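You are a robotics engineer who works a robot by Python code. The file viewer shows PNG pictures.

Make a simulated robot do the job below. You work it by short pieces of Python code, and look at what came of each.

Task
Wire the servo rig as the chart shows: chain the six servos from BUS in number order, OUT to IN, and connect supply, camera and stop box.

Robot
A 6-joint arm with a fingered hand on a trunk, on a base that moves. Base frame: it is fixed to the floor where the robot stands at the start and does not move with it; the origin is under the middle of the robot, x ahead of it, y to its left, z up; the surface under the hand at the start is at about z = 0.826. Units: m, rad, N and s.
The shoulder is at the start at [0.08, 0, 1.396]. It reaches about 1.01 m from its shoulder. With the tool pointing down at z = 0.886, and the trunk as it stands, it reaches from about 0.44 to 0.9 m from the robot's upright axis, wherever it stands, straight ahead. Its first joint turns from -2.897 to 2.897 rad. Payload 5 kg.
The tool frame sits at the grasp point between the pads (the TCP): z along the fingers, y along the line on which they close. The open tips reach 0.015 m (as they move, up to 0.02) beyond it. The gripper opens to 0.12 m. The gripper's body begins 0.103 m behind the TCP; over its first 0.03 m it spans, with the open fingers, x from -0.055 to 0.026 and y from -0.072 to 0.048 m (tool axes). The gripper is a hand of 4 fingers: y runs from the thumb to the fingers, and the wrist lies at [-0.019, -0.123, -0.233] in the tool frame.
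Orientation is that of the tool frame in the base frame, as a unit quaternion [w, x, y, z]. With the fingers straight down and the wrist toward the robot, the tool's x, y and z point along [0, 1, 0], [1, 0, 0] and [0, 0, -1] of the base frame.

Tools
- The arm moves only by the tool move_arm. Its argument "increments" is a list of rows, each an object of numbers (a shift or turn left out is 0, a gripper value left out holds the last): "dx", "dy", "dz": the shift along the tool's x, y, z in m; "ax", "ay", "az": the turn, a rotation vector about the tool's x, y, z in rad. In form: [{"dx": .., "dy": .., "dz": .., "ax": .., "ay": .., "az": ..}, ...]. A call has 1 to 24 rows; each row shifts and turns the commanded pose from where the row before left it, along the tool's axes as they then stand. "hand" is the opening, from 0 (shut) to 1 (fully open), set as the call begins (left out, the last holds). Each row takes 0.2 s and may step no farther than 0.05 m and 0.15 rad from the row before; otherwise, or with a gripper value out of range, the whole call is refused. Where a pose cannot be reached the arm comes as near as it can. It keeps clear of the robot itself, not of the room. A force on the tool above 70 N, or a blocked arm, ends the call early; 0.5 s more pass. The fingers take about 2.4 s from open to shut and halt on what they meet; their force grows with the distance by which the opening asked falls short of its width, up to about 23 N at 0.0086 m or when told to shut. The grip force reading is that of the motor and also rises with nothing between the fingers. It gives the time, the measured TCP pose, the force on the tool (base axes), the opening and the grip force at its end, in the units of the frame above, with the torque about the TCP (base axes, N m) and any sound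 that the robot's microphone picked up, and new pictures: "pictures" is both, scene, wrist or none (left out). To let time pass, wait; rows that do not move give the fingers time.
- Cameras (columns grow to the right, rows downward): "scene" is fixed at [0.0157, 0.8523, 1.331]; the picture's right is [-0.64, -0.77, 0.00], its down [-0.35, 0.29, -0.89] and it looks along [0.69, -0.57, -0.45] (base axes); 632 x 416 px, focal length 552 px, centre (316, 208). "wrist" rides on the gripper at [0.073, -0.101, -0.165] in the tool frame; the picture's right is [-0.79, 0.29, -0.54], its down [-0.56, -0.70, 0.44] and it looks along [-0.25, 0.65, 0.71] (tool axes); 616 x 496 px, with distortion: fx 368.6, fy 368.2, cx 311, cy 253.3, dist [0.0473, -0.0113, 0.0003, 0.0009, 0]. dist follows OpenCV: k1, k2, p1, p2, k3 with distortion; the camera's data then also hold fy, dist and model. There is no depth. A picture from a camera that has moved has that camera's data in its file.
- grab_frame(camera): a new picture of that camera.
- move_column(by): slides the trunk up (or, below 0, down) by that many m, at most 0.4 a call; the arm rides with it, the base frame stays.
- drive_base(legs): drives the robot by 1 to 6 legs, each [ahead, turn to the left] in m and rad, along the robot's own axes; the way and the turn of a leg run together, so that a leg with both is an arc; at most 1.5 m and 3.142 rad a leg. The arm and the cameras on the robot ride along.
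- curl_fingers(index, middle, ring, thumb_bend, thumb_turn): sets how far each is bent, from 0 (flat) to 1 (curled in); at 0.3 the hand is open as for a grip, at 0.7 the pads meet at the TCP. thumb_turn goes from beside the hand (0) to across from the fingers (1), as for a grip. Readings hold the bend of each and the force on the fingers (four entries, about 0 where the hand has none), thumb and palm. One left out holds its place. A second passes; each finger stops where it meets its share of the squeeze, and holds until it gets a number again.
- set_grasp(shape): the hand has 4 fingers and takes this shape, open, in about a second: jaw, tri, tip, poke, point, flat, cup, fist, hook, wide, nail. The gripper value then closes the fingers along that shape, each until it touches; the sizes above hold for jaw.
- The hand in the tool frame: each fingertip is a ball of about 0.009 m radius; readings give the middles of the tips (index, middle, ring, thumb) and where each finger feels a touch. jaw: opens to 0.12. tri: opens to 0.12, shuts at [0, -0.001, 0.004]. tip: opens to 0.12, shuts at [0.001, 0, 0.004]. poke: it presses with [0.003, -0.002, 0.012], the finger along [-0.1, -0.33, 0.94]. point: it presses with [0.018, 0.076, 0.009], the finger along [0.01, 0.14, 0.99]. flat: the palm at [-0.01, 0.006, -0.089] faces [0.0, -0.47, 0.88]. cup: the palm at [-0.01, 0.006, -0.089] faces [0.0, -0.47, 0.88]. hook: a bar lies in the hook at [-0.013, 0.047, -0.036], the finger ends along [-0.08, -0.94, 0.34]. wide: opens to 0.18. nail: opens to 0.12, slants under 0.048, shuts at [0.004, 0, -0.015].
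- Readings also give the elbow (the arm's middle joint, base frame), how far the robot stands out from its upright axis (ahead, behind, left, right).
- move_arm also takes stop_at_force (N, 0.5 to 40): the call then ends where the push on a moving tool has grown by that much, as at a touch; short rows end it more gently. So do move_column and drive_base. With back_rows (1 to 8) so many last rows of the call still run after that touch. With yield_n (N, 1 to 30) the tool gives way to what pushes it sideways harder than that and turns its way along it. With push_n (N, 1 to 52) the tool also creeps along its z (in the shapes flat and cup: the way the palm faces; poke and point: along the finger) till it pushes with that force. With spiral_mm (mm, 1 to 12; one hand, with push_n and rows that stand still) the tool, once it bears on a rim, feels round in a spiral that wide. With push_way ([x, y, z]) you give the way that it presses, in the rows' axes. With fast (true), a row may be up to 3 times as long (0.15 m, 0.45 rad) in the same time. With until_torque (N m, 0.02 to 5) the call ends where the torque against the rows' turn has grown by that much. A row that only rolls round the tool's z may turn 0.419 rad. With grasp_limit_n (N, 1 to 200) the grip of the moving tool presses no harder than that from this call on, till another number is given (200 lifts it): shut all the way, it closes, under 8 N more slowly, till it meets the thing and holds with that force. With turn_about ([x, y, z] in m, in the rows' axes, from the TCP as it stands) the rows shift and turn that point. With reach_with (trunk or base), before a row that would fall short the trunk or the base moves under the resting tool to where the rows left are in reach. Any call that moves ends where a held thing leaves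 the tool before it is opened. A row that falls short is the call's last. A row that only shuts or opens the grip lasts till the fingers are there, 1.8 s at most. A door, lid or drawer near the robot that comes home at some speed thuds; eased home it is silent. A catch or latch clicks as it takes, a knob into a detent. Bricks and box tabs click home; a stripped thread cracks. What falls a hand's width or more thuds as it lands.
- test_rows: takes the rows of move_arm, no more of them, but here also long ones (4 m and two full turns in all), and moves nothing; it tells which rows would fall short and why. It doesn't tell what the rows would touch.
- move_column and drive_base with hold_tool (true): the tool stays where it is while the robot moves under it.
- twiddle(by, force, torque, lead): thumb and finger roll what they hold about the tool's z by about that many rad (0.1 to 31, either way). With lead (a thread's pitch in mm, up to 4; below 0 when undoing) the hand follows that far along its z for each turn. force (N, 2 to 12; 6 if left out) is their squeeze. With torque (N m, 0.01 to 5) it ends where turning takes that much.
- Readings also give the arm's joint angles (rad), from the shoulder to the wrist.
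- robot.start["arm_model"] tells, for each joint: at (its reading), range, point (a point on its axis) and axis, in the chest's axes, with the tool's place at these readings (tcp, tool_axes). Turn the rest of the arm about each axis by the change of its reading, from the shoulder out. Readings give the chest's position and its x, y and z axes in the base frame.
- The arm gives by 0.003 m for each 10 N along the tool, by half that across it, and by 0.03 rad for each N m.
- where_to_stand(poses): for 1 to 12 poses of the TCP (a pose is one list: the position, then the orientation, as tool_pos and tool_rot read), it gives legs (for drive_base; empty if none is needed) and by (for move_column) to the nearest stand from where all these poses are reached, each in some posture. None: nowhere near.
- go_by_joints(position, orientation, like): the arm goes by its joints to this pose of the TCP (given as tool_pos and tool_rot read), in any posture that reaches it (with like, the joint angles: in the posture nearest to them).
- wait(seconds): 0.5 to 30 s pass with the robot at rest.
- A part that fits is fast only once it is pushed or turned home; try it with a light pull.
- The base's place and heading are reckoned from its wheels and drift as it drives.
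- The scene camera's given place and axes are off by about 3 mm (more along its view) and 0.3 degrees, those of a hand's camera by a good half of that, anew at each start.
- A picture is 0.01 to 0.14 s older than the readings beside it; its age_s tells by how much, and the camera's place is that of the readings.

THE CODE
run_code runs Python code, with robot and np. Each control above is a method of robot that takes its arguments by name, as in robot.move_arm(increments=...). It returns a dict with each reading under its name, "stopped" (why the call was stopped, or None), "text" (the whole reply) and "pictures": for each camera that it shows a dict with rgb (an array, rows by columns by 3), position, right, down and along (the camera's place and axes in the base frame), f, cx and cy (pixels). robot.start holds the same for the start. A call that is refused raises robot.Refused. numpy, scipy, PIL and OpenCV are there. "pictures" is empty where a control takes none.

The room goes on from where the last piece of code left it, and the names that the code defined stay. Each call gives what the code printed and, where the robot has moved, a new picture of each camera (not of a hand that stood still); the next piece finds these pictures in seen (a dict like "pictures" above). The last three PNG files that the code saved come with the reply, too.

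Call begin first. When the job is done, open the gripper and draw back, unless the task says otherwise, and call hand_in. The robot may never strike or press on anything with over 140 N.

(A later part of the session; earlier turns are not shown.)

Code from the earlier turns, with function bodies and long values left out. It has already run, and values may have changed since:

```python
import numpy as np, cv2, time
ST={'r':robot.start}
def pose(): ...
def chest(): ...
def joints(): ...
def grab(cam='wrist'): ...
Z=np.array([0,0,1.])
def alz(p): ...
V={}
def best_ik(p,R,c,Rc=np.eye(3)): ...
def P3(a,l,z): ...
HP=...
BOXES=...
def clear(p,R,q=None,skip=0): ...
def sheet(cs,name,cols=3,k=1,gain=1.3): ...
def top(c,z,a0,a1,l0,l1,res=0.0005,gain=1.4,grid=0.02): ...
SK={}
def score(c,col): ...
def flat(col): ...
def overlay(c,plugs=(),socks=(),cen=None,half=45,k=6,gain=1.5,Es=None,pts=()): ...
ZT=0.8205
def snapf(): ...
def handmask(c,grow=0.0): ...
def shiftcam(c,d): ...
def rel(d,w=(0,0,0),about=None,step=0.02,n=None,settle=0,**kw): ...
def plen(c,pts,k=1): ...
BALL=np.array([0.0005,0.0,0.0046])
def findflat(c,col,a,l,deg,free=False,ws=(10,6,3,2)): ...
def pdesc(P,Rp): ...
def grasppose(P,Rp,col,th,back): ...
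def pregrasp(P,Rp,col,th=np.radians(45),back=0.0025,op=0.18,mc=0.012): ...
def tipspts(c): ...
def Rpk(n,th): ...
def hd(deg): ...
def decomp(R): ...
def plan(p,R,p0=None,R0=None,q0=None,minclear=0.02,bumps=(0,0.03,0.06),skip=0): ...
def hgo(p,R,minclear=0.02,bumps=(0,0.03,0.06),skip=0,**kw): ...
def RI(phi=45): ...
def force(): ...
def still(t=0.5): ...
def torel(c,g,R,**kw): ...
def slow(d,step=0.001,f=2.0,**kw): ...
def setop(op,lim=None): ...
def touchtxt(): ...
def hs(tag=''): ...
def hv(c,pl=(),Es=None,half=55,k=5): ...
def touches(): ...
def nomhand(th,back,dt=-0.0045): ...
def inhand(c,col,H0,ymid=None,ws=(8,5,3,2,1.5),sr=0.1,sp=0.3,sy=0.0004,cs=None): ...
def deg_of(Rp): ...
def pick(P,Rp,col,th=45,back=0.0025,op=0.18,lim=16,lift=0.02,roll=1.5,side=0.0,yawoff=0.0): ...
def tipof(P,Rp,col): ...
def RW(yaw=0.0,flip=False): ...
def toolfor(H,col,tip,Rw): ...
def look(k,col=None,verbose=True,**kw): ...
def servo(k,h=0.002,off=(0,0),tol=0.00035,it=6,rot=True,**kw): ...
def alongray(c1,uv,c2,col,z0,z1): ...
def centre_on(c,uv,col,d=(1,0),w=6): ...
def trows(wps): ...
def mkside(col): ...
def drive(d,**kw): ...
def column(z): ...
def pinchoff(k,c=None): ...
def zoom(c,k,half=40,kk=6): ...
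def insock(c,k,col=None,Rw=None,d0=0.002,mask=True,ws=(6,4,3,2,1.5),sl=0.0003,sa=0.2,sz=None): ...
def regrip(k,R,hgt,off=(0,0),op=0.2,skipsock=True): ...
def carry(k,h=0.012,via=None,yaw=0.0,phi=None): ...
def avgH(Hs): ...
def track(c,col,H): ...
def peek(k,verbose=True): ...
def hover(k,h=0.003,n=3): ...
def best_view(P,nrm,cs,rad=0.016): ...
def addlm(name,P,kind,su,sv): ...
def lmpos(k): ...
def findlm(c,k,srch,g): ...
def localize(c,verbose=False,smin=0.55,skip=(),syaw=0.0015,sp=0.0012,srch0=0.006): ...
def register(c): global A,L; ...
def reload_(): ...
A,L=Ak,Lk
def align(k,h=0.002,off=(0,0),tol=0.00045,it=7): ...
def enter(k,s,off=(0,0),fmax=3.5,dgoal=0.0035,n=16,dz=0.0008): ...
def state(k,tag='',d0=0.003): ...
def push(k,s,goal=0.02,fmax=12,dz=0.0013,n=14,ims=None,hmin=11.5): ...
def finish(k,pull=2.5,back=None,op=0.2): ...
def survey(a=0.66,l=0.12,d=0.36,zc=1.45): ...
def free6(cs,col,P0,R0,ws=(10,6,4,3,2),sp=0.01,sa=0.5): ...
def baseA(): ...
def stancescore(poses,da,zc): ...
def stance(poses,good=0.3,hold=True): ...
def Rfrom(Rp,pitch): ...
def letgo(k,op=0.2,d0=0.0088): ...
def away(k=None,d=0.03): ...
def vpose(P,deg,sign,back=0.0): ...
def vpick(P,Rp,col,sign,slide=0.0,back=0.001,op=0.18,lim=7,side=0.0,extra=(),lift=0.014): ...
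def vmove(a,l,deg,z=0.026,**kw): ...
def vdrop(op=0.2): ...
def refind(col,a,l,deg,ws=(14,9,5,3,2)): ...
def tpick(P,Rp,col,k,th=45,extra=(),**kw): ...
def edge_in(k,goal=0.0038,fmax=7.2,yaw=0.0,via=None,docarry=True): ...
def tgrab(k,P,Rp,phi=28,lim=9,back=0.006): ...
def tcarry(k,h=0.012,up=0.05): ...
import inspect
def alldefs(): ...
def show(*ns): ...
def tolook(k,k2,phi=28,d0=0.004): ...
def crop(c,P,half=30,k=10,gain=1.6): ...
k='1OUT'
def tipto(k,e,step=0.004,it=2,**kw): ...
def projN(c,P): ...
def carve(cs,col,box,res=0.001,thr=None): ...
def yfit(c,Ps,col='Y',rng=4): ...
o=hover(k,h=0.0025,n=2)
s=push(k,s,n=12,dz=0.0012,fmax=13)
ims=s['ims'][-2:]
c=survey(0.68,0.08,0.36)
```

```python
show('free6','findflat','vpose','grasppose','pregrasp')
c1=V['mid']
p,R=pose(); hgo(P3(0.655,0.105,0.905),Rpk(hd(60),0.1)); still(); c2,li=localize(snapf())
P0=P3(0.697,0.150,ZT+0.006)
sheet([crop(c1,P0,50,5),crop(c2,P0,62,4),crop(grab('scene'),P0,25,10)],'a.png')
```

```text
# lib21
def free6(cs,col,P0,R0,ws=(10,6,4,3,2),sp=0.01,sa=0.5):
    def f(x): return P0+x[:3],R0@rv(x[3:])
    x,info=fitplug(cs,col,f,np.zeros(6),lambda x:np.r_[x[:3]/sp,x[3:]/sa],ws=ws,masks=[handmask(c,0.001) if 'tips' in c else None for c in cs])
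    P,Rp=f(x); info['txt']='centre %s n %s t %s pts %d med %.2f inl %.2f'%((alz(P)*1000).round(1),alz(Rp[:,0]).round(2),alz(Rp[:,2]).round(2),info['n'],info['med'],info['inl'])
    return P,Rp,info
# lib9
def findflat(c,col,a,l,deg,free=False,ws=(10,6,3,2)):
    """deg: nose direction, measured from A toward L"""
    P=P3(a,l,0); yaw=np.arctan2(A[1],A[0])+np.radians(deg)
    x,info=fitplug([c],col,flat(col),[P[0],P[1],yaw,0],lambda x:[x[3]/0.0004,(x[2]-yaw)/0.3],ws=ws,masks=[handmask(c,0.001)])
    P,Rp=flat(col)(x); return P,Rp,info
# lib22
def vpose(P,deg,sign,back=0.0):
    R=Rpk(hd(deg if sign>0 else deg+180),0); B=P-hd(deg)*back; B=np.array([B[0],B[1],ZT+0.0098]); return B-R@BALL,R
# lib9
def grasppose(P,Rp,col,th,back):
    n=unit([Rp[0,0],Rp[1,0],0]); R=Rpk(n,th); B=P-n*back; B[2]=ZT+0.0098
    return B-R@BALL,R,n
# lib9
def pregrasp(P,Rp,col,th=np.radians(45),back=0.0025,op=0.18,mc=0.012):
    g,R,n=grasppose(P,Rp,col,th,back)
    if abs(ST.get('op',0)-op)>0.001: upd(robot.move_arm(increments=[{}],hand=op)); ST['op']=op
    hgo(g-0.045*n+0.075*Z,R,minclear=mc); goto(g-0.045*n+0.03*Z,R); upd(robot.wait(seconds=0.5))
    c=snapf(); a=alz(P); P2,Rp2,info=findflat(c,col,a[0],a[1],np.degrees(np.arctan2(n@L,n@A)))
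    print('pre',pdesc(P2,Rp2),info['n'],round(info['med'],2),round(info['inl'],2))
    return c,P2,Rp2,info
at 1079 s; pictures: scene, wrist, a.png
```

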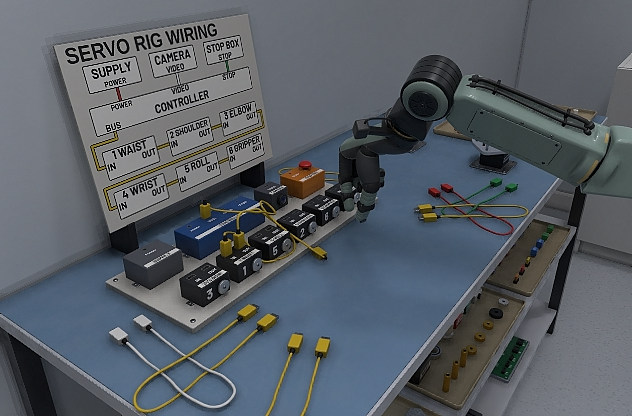

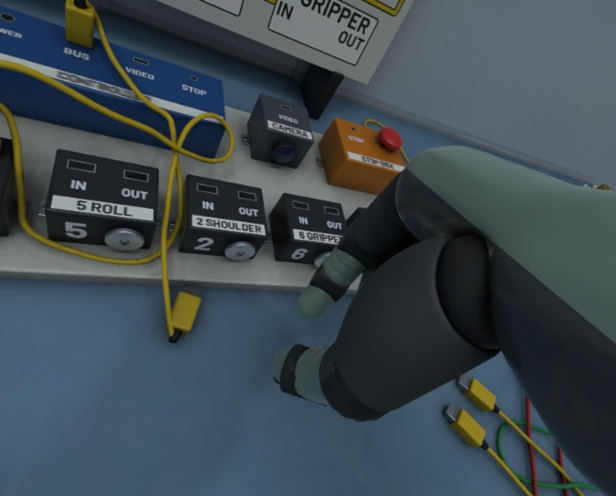

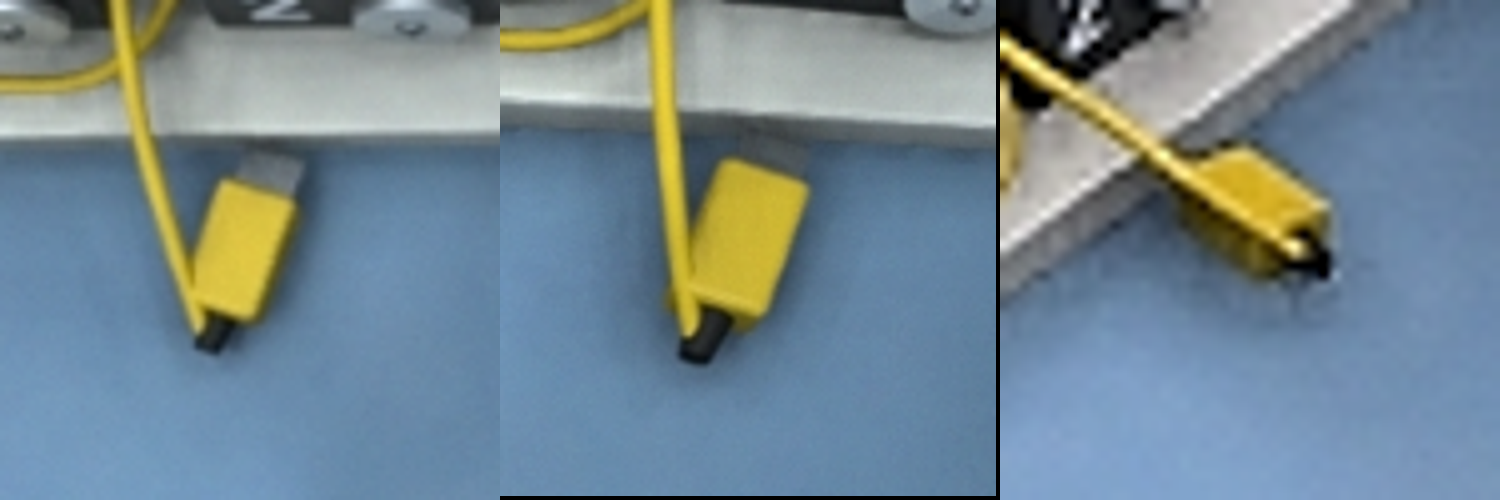

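```python
P,Rp,info=findflat(c2,'Y',0.697,0.150,-17); print(pdesc(P,Rp),info['n'],info['med'],info['inl'])
def best_(p,R,da=0,zc=None):
    return round(stancescore([(p,R)],da,zc or chest()[0][2]),2)
for (a_,l_) in ((0.697,0.15),(0.62,0.15)):
    for da,zc in ((0,1.45),(0,1.32),(0.11,1.32),(0.11,1.45)):
        print(a_,da,zc,[(h,best_(P3(a_,l_,0.835),Rpk(hd(h),0),da,zc)) for h in (-70,-50,-30,-10,10,90,150,165,180,200)])
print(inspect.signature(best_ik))
```

```text
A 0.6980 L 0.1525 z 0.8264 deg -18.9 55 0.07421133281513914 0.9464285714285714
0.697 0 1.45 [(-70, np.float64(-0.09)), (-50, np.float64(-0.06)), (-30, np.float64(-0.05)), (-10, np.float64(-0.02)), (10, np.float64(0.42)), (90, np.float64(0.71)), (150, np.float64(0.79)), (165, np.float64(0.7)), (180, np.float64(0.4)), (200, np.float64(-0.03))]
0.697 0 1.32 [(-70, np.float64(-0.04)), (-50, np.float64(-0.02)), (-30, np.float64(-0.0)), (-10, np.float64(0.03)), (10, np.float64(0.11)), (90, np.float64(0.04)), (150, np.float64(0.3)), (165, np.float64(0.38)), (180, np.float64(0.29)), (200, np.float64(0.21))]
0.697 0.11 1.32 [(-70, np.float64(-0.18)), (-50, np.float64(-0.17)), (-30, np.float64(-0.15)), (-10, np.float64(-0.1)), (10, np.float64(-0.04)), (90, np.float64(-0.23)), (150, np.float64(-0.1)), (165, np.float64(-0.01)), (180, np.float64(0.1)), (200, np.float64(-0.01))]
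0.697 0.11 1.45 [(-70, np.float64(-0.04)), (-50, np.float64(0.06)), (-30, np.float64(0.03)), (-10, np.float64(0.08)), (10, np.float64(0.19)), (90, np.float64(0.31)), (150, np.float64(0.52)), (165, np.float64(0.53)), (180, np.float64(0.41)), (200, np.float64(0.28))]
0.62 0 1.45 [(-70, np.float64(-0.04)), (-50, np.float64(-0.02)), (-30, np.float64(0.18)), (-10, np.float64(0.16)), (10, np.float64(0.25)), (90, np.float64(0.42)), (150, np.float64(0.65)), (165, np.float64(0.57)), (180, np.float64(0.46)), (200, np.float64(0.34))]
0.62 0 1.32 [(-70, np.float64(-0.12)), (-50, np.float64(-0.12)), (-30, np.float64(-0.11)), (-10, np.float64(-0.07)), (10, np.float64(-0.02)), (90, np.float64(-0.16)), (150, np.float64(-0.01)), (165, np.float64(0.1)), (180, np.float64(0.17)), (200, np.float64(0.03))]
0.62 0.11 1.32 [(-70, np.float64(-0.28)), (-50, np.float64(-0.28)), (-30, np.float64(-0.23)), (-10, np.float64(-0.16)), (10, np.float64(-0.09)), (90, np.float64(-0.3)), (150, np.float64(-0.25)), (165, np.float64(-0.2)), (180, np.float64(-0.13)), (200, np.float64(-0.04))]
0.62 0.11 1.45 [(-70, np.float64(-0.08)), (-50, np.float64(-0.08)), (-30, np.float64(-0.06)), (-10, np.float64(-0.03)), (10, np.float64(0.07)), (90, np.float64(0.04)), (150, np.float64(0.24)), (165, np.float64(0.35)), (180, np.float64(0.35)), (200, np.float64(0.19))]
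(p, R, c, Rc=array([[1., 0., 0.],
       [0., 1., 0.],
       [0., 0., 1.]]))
at 1079 s; pictures: none, as the robot has not moved
```

```python
for (a_,l_) in ((0.62,0.15),(0.60,0.20),(0.60,0.08)):
    for da,zc in ((0,1.45),(0,1.36),(0.11,1.36),(0.11,1.45),(0,1.54)):
        print(a_,l_,da,zc,[(h,float(best_(P3(a_,l_,0.835),Rpk(hd(h),np.radians(45)),da,zc))) for h in (110,130,140,150,160)],[(h,float(best_(P3(a_,l_,0.835),Rpk(hd(h),0),da,zc))) for h in (-50,-40,-30)])
```

```text
0.62 0.15 0 1.45 [(110, 0.66), (130, 0.56), (140, -0.01), (150, -0.04), (160, -0.05)] [(-50, -0.02), (-40, -0.01), (-30, 0.18)]
0.62 0.15 0 1.36 [(110, 0.22), (130, 0.42), (140, 0.34), (150, 0.3), (160, -0.01)] [(-50, -0.07), (-40, -0.07), (-30, -0.06)]
0.62 0.15 0.11 1.36 [(110, 0.02), (130, 0.13), (140, 0.21), (150, 0.12), (160, 0.04)] [(-50, -0.21), (-40, -0.2), (-30, -0.18)]
0.62 0.15 0.11 1.45 [(110, 0.23), (130, 0.47), (140, 0.37), (150, 0.29), (160, 0.24)] [(-50, -0.08), (-40, -0.07), (-30, -0.06)]
0.62 0.15 0 1.54 [(110, 0.45), (130, -0.03), (140, -0.06), (150, -0.08), (160, -0.1)] [(-50, -0.07), (-40, -0.06), (-30, -0.05)]
0.6 0.2 0 1.45 [(110, 0.56), (130, 0.64), (140, 0.43), (150, -0.02), (160, -0.04)] [(-50, -0.02), (-40, -0.01), (-30, 0.21)]
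0.6 0.2 0 1.36 [(110, 0.15), (130, 0.41), (140, 0.38), (150, 0.31), (160, 0.29)] [(-50, -0.07), (-40, -0.07), (-30, -0.07)]
0.6 0.2 0.11 1.36 [(110, 0.01), (130, 0.08), (140, 0.16), (150, 0.18), (160, 0.09)] [(-50, -0.21), (-40, -0.21), (-30, -0.19)]
0.6 0.2 0.11 1.45 [(110, 0.14), (130, 0.42), (140, 0.44), (150, 0.35), (160, 0.28)] [(-50, -0.08), (-40, -0.08), (-30, -0.07)]
0.6 0.2 0 1.54 [(110, 0.62), (130, -0.02), (140, -0.04), (150, -0.07), (160, -0.09)] [(-50, -0.07), (-40, -0.06), (-30, -0.05)]
0.6 0.08 0 1.45 [(110, 0.64), (130, 0.49), (140, 0.18), (150, -0.03), (160, -0.05)] [(-50, 0.03), (-40, 0.02), (-30, 0.03)]
0.6 0.08 0 1.36 [(110, 0.2), (130, 0.31), (140, 0.23), (150, 0.18), (160, 0.19)] [(-50, -0.12), (-40, -0.11), (-30, -0.09)]
0.6 0.08 0.11 1.36 [(110, 0.02), (130, 0.12), (140, 0.09), (150, 0.0), (160, -0.03)] [(-50, -0.24), (-40, -0.21), (-30, -0.18)]
0.6 0.08 0.11 1.45 [(110, 0.22), (130, 0.34), (140, 0.25), (150, 0.18), (160, 0.13)] [(-50, -0.1), (-40, -0.09), (-30, -0.07)]
0.6 0.08 0 1.54 [(110, 0.5), (130, -0.03), (140, -0.06), (150, -0.07), (160, -0.09)] [(-50, -0.04), (-40, -0.02), (-30, -0.01)]
at 1079 s; pictures: none, as the robot has not moved
```

```python
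a=alz(P); box=[(0.675,0.76),(0.15,0.185),(ZT+0.002,ZT+0.06)]
g,v=carve([c1,c2],'Y',box,thr=25,res=0.0007); m=v>1.6; g=g[m]; Pw=g[:,:1]*A+g[:,1:2]*L+g[:,2:]*Z
Q=(Pw-P)@Rp*1000; keep=~((np.abs(Q[:,0])<15)&(np.abs(Q[:,1])<10)&(Q[:,2]<12))
print(Rp.round(2)); print(alz(c1['position']),alz(c2['position']))
for n_ in range(-16,40,4):
    q=Q[keep&(np.abs(Q[:,0]-n_)<0.6)]
    if len(q): print(n_,np.median(q,0).round(1),q.min(0).round(0),q.max(0).round(0))
```

```text
[[ 1.    0.06  0.  ]
 [-0.06  1.    0.  ]
 [ 0.   -0.    1.  ]]
[0.6238 0.0808 1.185 ] [0.5979 0.2018 1.0749]
-16 [-15.9  -2.3  24.1] [-17.  -4.   2.] [-15.   3.  37.]
-12 [-12.   -2.2  22.7] [-13.  -6.  12.] [-11.   4.  50.]
-8 [-8.  -0.2 22.7] [-8. -6. 12.] [-8.  7. 45.]
-4 [-4.  -0.4 21.3] [-5. -4.  4.] [-3. 12. 37.]
0 [-0.  -0.4 17.1] [-1. -3.  6.] [ 1. 14. 30.]
4 [ 4.   1.6 15.7] [ 3. -1. 10.] [ 5. 16. 21.]
8 [ 8.  17.2 14.3] [ 7. -0. 10.] [ 8. 19. 20.]
12 [12.  21.4 24.1] [12. 19. 14.] [12. 29. 53.]
16 [16.  26.3 31.8] [15. 21. 15.] [17. 40. 44.]
20 [20.  29.9 23.4] [19. 23.  7.] [21. 41. 37.]
24 [24.  30.6 19.2] [23. 25. -1.] [25. 43. 37.]
28 [28.1 28.4 20.6] [27. 24. -4.] [29. 40. 49.]
32 [31.9 29.5 19.9] [31. 24. -4.] [33. 38. 53.]
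36 [36.1 29.5 23.4] [35. 24. -4.] [37. 35. 53.]
at 1079 s; pictures: none, as the robot has not moved
```

```python
deg=deg_of(Rp); g,R=vpose(P,deg,-1,0.001); n=hd(deg); w=np.cross(Z,n)
print(stancescore([(g,R),(P3(0.645,0.2,0.84),Rpk(hd(-30),0))],0,chest()[0][2]), clear(g,R))
setop(0.18)
hgo(g+0.01*n-0.0128*w+0.06*Z,R,minclear=0.012); still(); c=snapf(); a=alz(P)
P1,Rp1,info=findflat(c,'Y',a[0],a[1],deg); print(pdesc(P1,Rp1),info['n'],info['med'],info['inl'])
overlay(c,[(P1,Rp1,'Y')],Es=info['Es'][0],half=70,k=4).save('a.png')
```

```text
-0.03468486839817631 (0.0014000000000000765, (0, 0))
A 0.6967 L 0.1541 z 0.8265 deg -19.3 58 0.05769977895469125 0.9322033898305084
at 1084 s; pictures: scene, wrist, a.png
```

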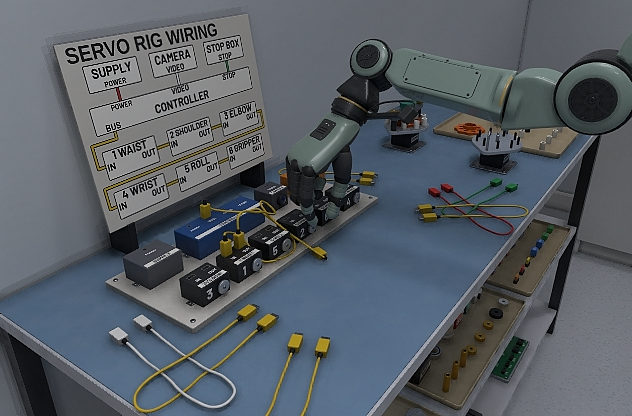

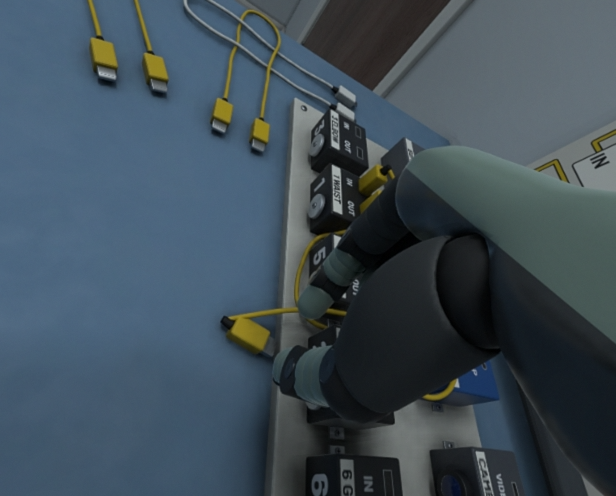

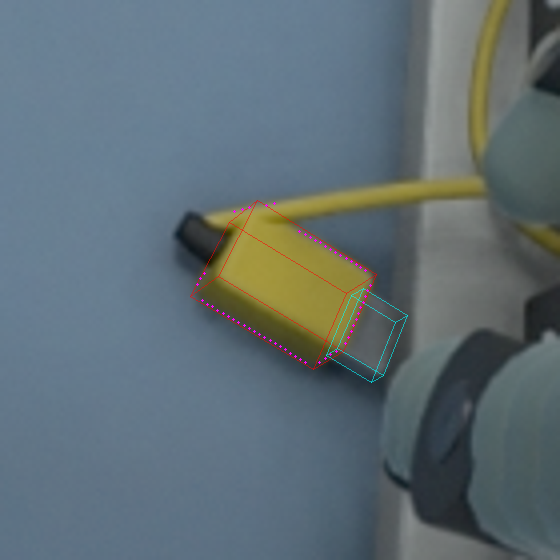

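```python
P,Rp=P1,Rp1; deg=deg_of(Rp); g,R=vpose(P,deg,-1,0.0); n=hd(deg); w=np.cross(Z,n)
print(len(HP),[ (s_,clear(g+0.01*n+0.004*Z,R,None,s_)) for s_ in (0,2,4,6)])
ims=[]
def stp(p,**kw):
    c=snapf(); r=torel(c,p,R,settle=1,**kw); ims.append(hv(snapf(),k=3))
    if r['stopped']: raise RuntimeError(r['stopped'])
try:
    stp(g+0.009*n-0.0128*w+0.028*Z)
    stp(g+0.009*n-0.0128*w+0.0135*Z,stop_at_force=3)
    stp(g+0.009*n+0.0*w+0.0135*Z,stop_at_force=3)
    stp(g+0.008*n+0.0*w+0.005*Z,stop_at_force=3)
    stp(g+0.0*n+0.0*w+0.003*Z,stop_at_force=3)
finally: sheet(ims,'a.png')
```

```text
13 [(0, (0.00540000000000008, (0, 0))), (2, (0.005900000000000136, (3, 2))), (4, (0.007488515559283928, (3, 4))), (6, (0.03174548282806471, (3, 6)))]
at 1089 s; pictures: scene, wrist, a.png
```

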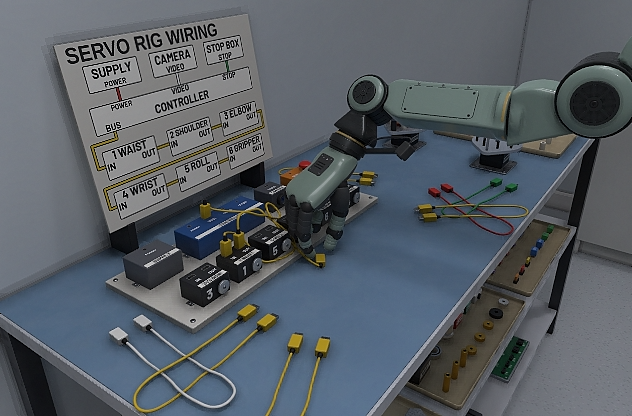

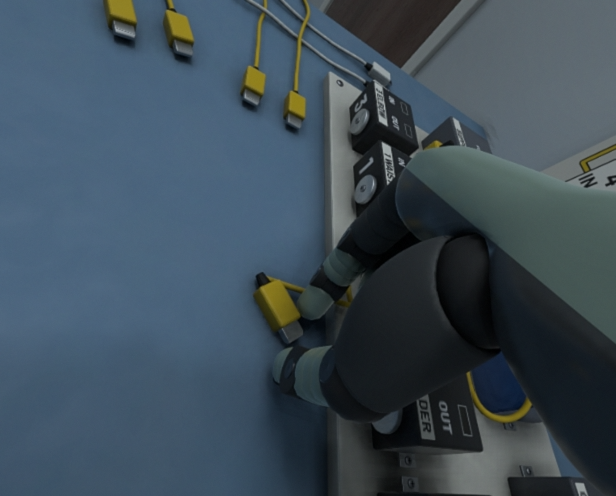

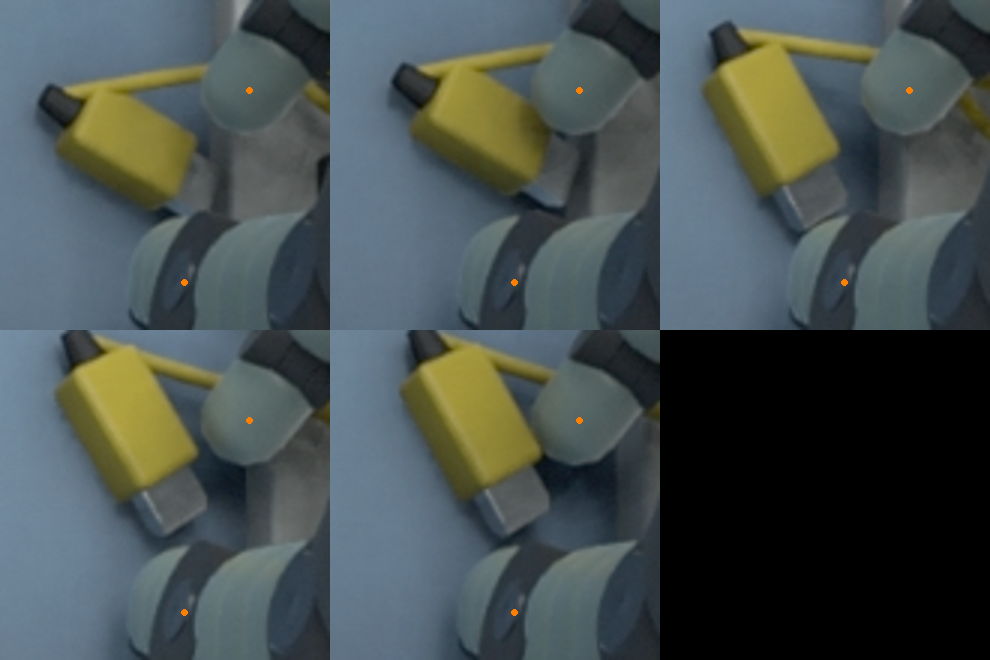

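```python
c=snapf(); P,Rp,info=findflat(c,'Y',0.692,0.166,-52,ws=(14,9,5,3,2)); print(pdesc(P,Rp),info['n'],info['med'],info['inl'])
ims=[overlay(c,[(P,Rp,'Y')],Es=info['Es'][0],half=55,k=3)]
assert info['n']>30 and info['inl']>0.75
def ballpos(c): return c['tool'][0]+c['tool'][1]@BALL
boot=P-Rp[:,0]*0.0195; d0=deg_of(Rp); print('boot',alz(boot),'ball',alz(ballpos(c)))
for dd,rad in ((0,0.029),(-20,0.026),(-40,0.022)):
    deg=d0+dd; Pc=boot+hd(deg)*rad; g,R=vpose(Pc,deg,-1,0.0)
    r=torel(snapf(),g+0.003*Z,R,settle=1,stop_at_force=3); c=snapf(); ims.append(hv(c,k=3))
    if r['stopped']: print(r['stopped']); break
sheet(ims,'a.png')
```

```text
A 0.6822 L 0.1694 z 0.8263 deg -52.8 61 0.10784795816159246 0.9516129032258065
boot [0.6704 0.1849 0.8263] ball [0.6957 0.1524 0.8344]
at 1093 s; pictures: scene, wrist, a.png
```

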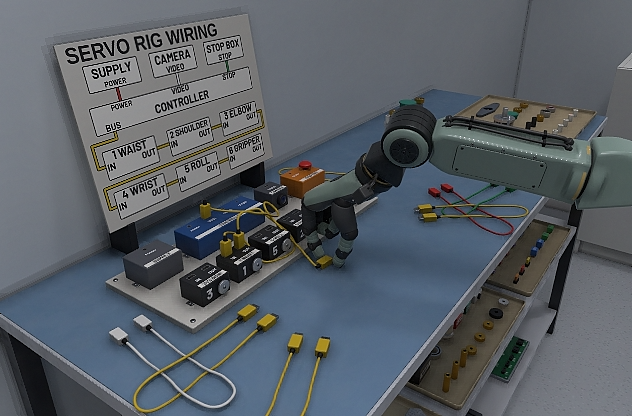

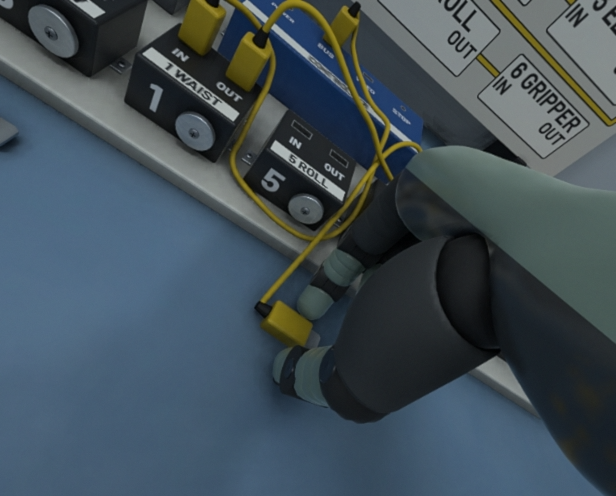

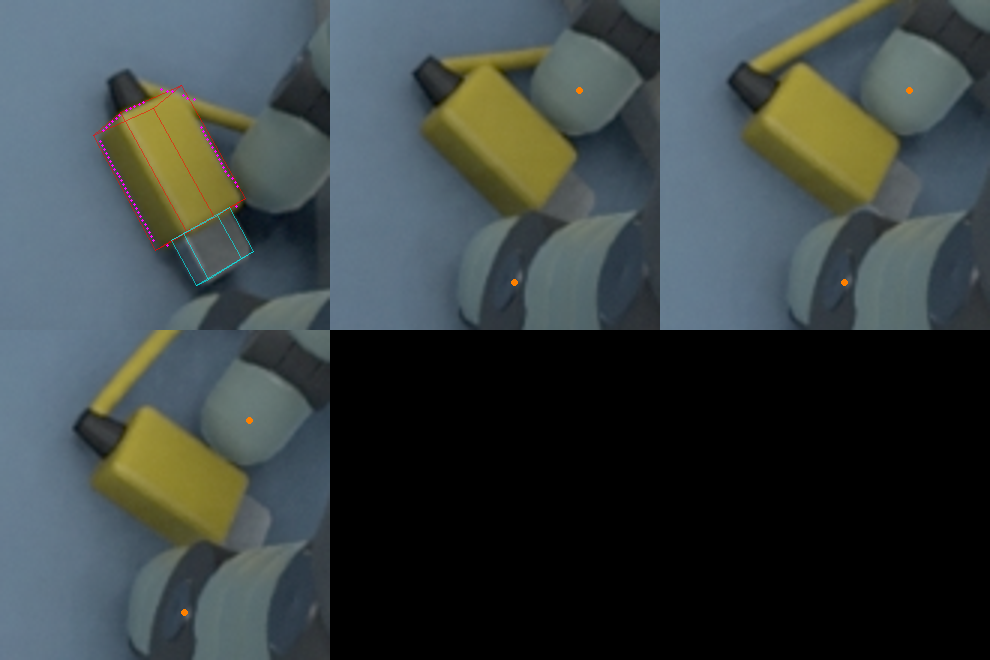

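```python
c=snapf(); P,Rp,info=findflat(c,'Y',0.669,0.166,-88,ws=(10,6,3,2)); print(pdesc(P,Rp),info['n'],info['med'],info['inl'])
assert info['n']>25 and info['inl']>0.75
g,R=vpose(P,deg_of(Rp),-1,0.001); torel(c,g+0.003*Z,R,settle=1,stop_at_force=3)
slow(-0.008*Z,0.001,2); hs('press'); print((pose()[0]+pose()[1]@BALL)[2]-ZT)
setop(0,7); still(1.5); rel(0.004*Z,step=0.002); rel(0.008*Z,step=0.004); hs('held'); pinch(1,True); ST['vs']=-1
for a_,l_ in ((0.63,0.19),(0.62,0.18),(0.64,0.17)):
    print(a_,l_,[(h,float(best_(P3(a_,l_,0.84),Rpk(hd(h),0)))) for h in (-35,-30,-25,-20,-10,0,20)])
hv(snapf(),k=4).save('a.png')
```

```text
A 0.6743 L 0.1705 z 0.8261 deg -95.7 58 0.15693564680304406 0.9830508474576272
STOPPED: stopped in row 6: the force on the tool changed by as much as was asked; th
press z 0.8365 F [ 0.5 -0.2  0.6] ff [0.3, 0.1, 0.1, 0.1] w 0.0209 tips [0.0004, 0.0199, 0.0049] [-0.0002, -0.0213, 0.0045] ['touch: [[0.0046, 0.0223, 0.0154], -, -, -]']
0.011399362872516527
held z 0.8470 F [ 0.1  0.5 -0.2] ff [6.9, 0.0, 0.0, 7.0] w 0.0109 tips [0.0018, 0.0154, 0.0044] [-0.0002, -0.0156, 0.0043] ['touch: [[0.0009, 0.0079, 0.005], -, -, [0.0, -0.0082, 0.004]]']
0.63 0.19 [(-35, -0.03), (-30, -0.02), (-25, -0.01), (-20, 0.06), (-10, 0.23), (0, 0.23), (20, 0.32)]
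0.62 0.18 [(-35, -0.01), (-30, -0.0), (-25, 0.23), (-20, 0.19), (-10, 0.17), (0, 0.2), (20, 0.3)]
0.64 0.17 [(-35, -0.03), (-30, -0.02), (-25, -0.01), (-20, 0.06), (-10, 0.24), (0, 0.25), (20, 0.34)]
at 1101 s; pictures: scene, wrist, a.png
```

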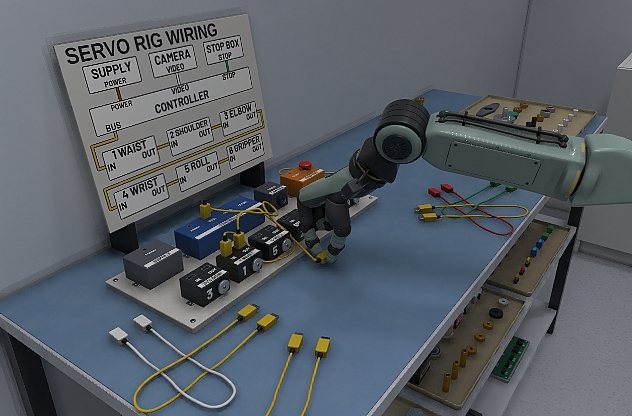

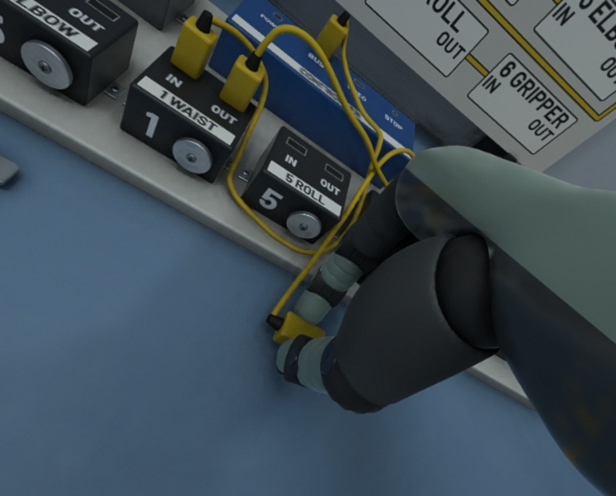

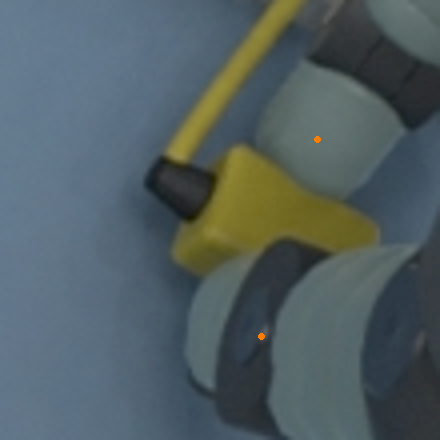

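```python
vmove(0.645,0.175,-150,z=0.024); 
vmove(0.618,0.185,-202,z=0.024); print(force(),ST['heard'])
vdrop(); P,Rp,im=refind('Y',0.618,0.185,158); im.save('a.png')
```

```text
[-0.7  0.6 -0.2] []
STOPPED: stopped in row 8: the force on the tool changed by as much as was asked; th
out of reach, approached as far as the arm can: row 2 (row 2: joint 5 at its end (1 is at the shoulder); short by 0.01 m and 0.0 rad)
found A 0.6227 L 0.1857 z 0.8263 deg 167.1 75 0.05 0.99
at 1113 s; pictures: scene, wrist, a.png
```

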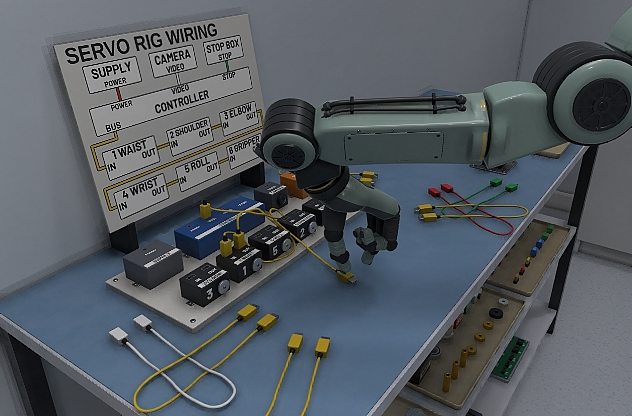

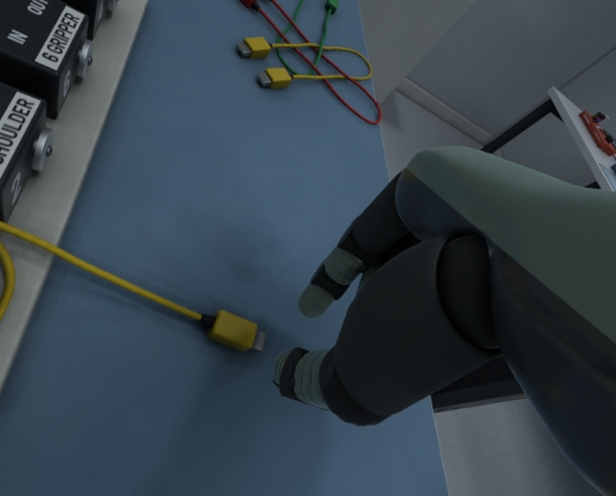

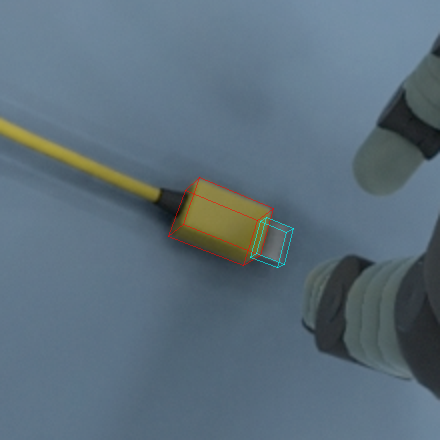

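```python
rel(0.03*Z,step=0.01)
hgo(P3(0.63,0.17,0.93),Rpk(hd(80),0))
ims=vpick(P,Rp,'Y',+1)
vmove(0.635,0.205,108,z=0.024); vdrop(); P,Rp,im=refind('Y',0.635,0.205,108); sheet(ims+[im],'a.png')
```

```text
out of reach, approached as far as the arm can: row 1 (row 1: joint 5 at its end (1 is at the shoulder); short by 0.007 m and 0.0 rad)
Traceback (most recent call last):
  File "code127", line 2, in <module>
    hgo(P3(0.63,0.17,0.93),Rpk(hd(80),0))
    ~~~^^^^^^^^^^^^^^^^^^^^^^^^^^^^^^^^^^
RuntimeError: no path (0.002324844643607271, (0.04064339532321249, (0, 1)), 0, 0.5, array([-0.3793,  0.2243,  0.    ,  1.754 , -0.3294, -1.4187,  0.5159]))
at 1113 s; pictures: scene, wrist
```

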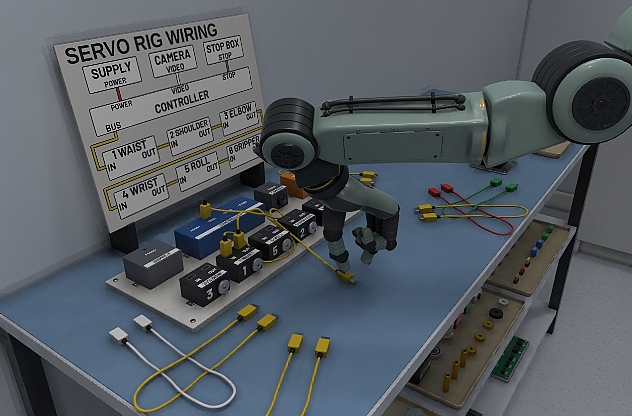

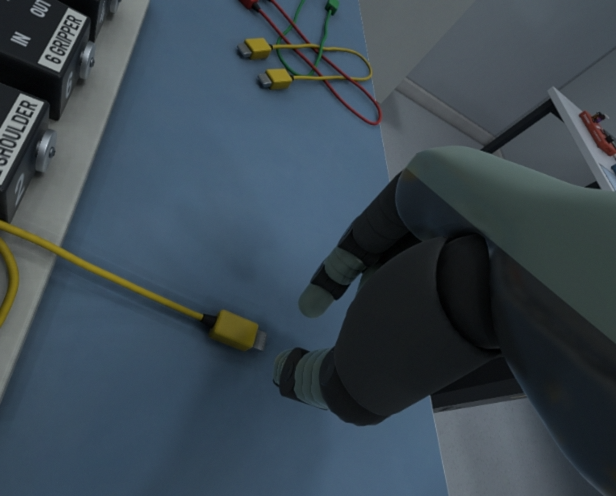

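```python
print(joints(),alz(pose()[0]),decomp(pose()[1]))
rel(np.zeros(3),Z*0.35,settle=1); print(joints(),alz(pose()[0]))
hgo(P3(0.62,0.17,0.92),Rpk(hd(80),0))
ims=vpick(P,Rp,'Y',+1)
vmove(0.635,0.205,108,z=0.024); vdrop(); P,Rp,im=refind('Y',0.635,0.205,108); sheet(ims+[im],'a.png')
```

```text
[-0.524  0.698  0.     0.808 -0.419 -2.009  2.4  ] [0.5976 0.1961 0.8709] (np.float64(-21.974126720227588), np.float64(-0.0018789734198440065), array([-0.0021,  0.    ,  0.    ]))
[-0.564  0.567  0.     1.04  -0.567 -1.957  2.049] [0.5967 0.1964 0.8711]
pre A 0.6244 L 0.1856 z 0.8263 deg 167.3 68 0.07 1.0
STOPPED: stopped in row 8: the force on the tool changed by as much as was asked; th
press z 0.8351 F [-0.  -0.1  0.3] ff [0.5, 0.0, 0.0, 0.0] w 0.0217 tips [0.0006, 0.0203, 0.0047] [0.0, -0.0215, 0.0043] ['touch: [[0.0049, 0.0217, 0.0164], -, -, -]']
held z 0.8499 F [-0.2  0.   0.1] ff [6.2, 0.0, 0.0, 6.2] w 0.013 tips [0.0029, 0.0145, 0.0044] [-0.0002, -0.0152, 0.0038] ['touch: [[0.0009, 0.0094, 0.0055], -, -, [0.0006, -0.0063, 0.0026]]']
STOPPED: stopped in row 6: the force on the tool changed by as much as was asked; th
found A 0.6339 L 0.2074 z 0.8260 deg 152.3 68 0.32 0.68
at 1143 s; pictures: scene, wrist, a.png
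```

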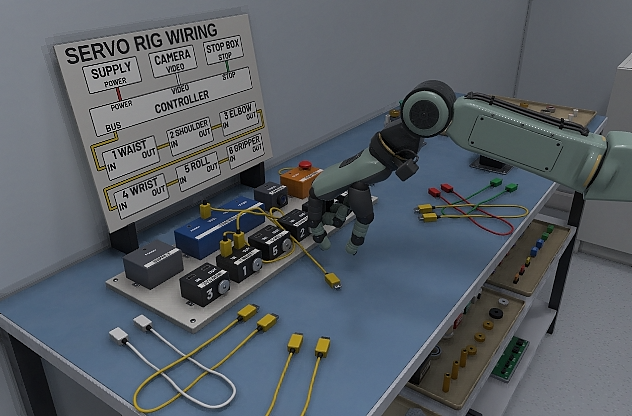

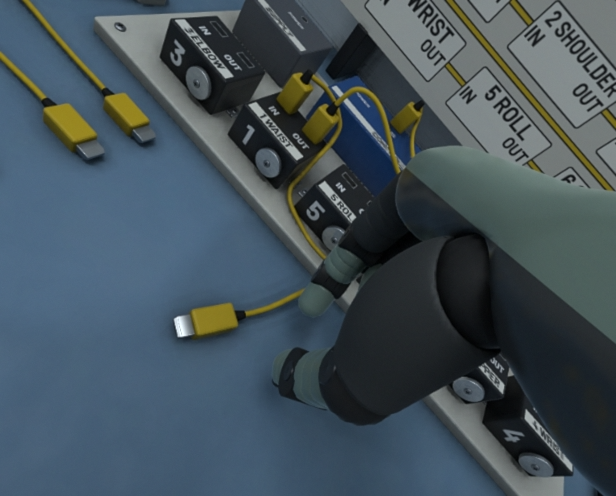

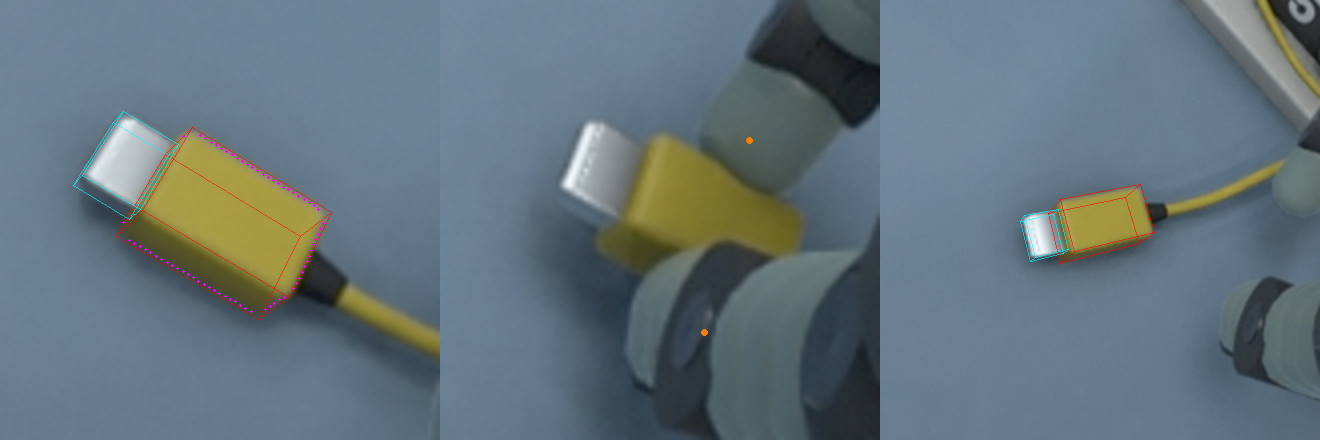

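```python
c=snapf(); P,Rp,info=findflat(c,'Y',0.634,0.207,152); print(pdesc(P,Rp),info['n'],info['med'],info['inl'])
P6,R6,i6=free6([c],'Y',P,Rp); print(i6['txt'])
print(HP,BOXES)
for th in (45,40,35):
    g,R,n=grasppose(P,Rp,'Y',np.radians(th),0.004); print(th,[clear(g,R,None,s_) for s_ in (2,4,6)],clear(g-0.045*n+0.03*Z,R,None,2),[float(best_(g,R,da,zc)) for da,zc in ((0,1.45),(0,1.36),(0.11,1.45))])
sheet([overlay(c,[(P,Rp,'Y')],Es=info['Es'][0],half=50,k=5),overlay(c,[(P6,R6,'Y')],half=50,k=5)],'a.png')
```

```text
A 0.6340 L 0.2075 z 0.8260 deg 152.4 69 0.34079876756376504 0.7
centre [635.2 207.6 824.3] n [-0.89  0.45  0.07] t [ 0.   -0.14  0.99] pts 69 med 0.15 inl 0.97
[[ 0.     0.02   0.004  0.009]
 [ 0.    -0.02   0.004  0.009]
 [-0.033  0.008 -0.046  0.01 ]
 [-0.033  0.04  -0.046  0.01 ]
 [-0.012  0.008 -0.04   0.01 ]
 [ 0.005  0.04  -0.04   0.012]
 [ 0.005 -0.035 -0.04   0.014]
 [ 0.012  0.04  -0.1    0.015]
 [-0.04   0.04  -0.1    0.015]
 [ 0.01  -0.035 -0.1    0.02 ]
 [-0.019 -0.06  -0.15   0.045]
 [ 0.078 -0.11  -0.172  0.025]
 [-0.019 -0.123 -0.233  0.06 ]] [((0.735, -0.055, 0), (0.795, 0.395, 0.869)), ((0.835, -0.08, 0), (0.905, 0.41, 0.876)), ((0.84, -0.09, 0), (0.905, -0.03, 0.9)), ((0.52, -0.5, 0), (0.68, -0.35, 0.94)), ((0.75, -0.5, 0), (0.92, -0.35, 0.95))]
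45 [(-0.008374455325942262, (3, 8)), (-0.008374455325942262, (3, 8)), (-0.008374455325942262, (3, 8))] (-0.0066084740417099355, (3, 3)) [-0.05, -0.01, 0.39]
40 [(0.00039535055794027996, (3, 8)), (0.00039535055794027996, (3, 8)), (0.00039535055794027996, (3, 8))] (-0.0014715361026786857, (3, 3)) [-0.03, 0.4, 0.4]
35 [(0.00875345816041119, (3, 8)), (0.00875345816041119, (3, 8)), (0.00875345816041119, (3, 8))] (0.003534282823262966, (3, 3)) [-0.02, 0.39, 0.41]
at 1143 s; pictures: a.png
```

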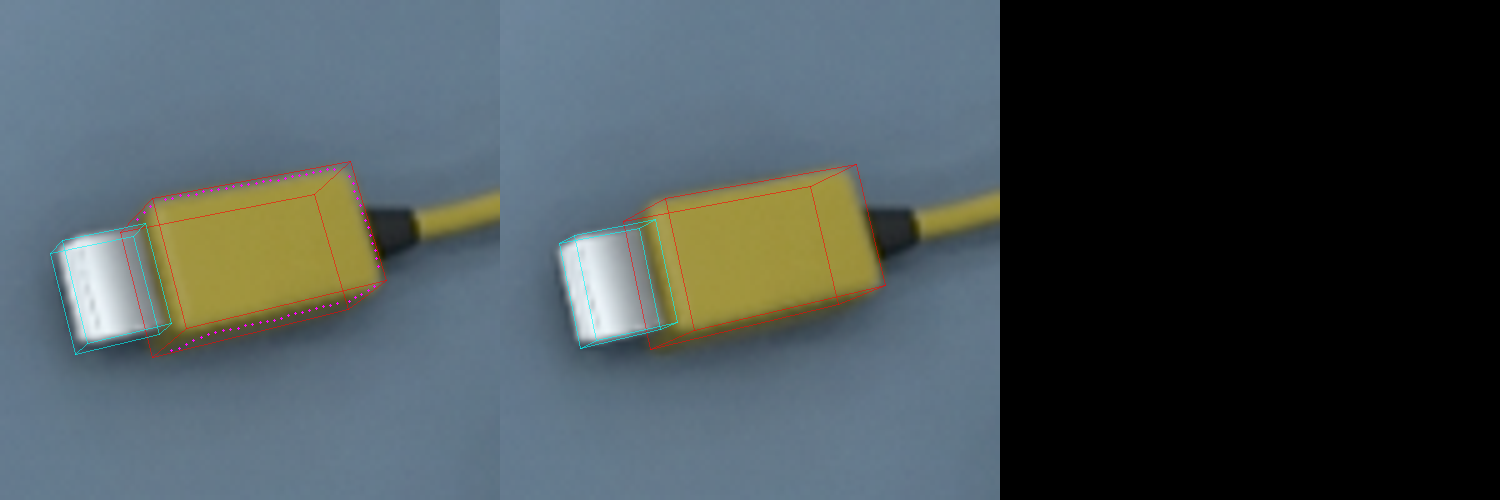

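```python
ims=vpick(P,Rp,'Y',+1)
vmove(0.598,0.225,85,z=0.024); print(force()); vdrop(); c=snapf(); R=pose()[1]; rel(-0.035*R[:,0]); still(); c=snapf()
def bestflat(c,col,a,l,degs,ws=(14,9,5,3,2)):
    out=[]
    for d in degs:
        try:
            P,Rp,info=findflat(c,col,a,l,d,ws=ws); out.append((info['n']*info['inl']/(0.3+info['med']),P,Rp,info))
        except Exception as e: pass
    _,P,Rp,info=max(out,key=lambda t:t[0]); print('found',pdesc(P,Rp),info['n'],round(info['med'],2),round(info['inl'],2)); return P,Rp,info
P,Rp,info=bestflat(c,'Y',0.598,0.225,(100,125,150)); sheet(ims+[overlay(c,[(P,Rp,'Y')],half=110,k=2)],'a.png')
g,R,n=grasppose(P,Rp,'Y',np.radians(45),0.004); print([clear(g,R,None,s_) for s_ in (2,4,6)],clear(g-0.045*n+0.03*Z,R,None,2),[float(best_(g,R,da,zc)) for da,zc in ((0,1.45),(0,1.36),(0.11,1.45))])
```

```text
pre A 0.6329 L 0.2072 z 0.8262 deg 151.5 69 0.1 1.0
STOPPED: stopped in row 8: the force on the tool changed by as much as was asked; th
press z 0.8362 F [-0.1 -0.2  0.7] ff [0.4, 0.0, 0.1, 0.1] w 0.0214 tips [0.0016, 0.0203, 0.0053] [0.0004, -0.0204, 0.004] ['touch: [[0.0048, 0.0214, 0.0164], -, -, -]']
held z 0.8502 F [-0.2  0.   0. ] ff [6.0, 0.1, 0.0, 5.8] w 0.0124 tips [0.0024, 0.016, 0.0051] [0.0001, -0.0155, 0.0027] ['touch: [[0.0018, 0.0078, 0.0046], -, -, [0.0002, -0.0073, 0.0034]]']
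[ 0.3 -0.4 -0.1]
STOPPED: stopped in row 7: the force on the tool changed by as much as was asked; th
found A 0.6224 L 0.1995 z 0.8264 deg 133.5 30 0.65 0.52
[(-0.0028060877882016624, (3, 8)), (-0.0028060877882016624, (3, 8)), (-0.0028060877882016624, (3, 8))] (-0.00042697371299182767, (3, 3)) [0.36, 0.46, 0.52]
at 1166 s; pictures: scene, wrist, a.png
```

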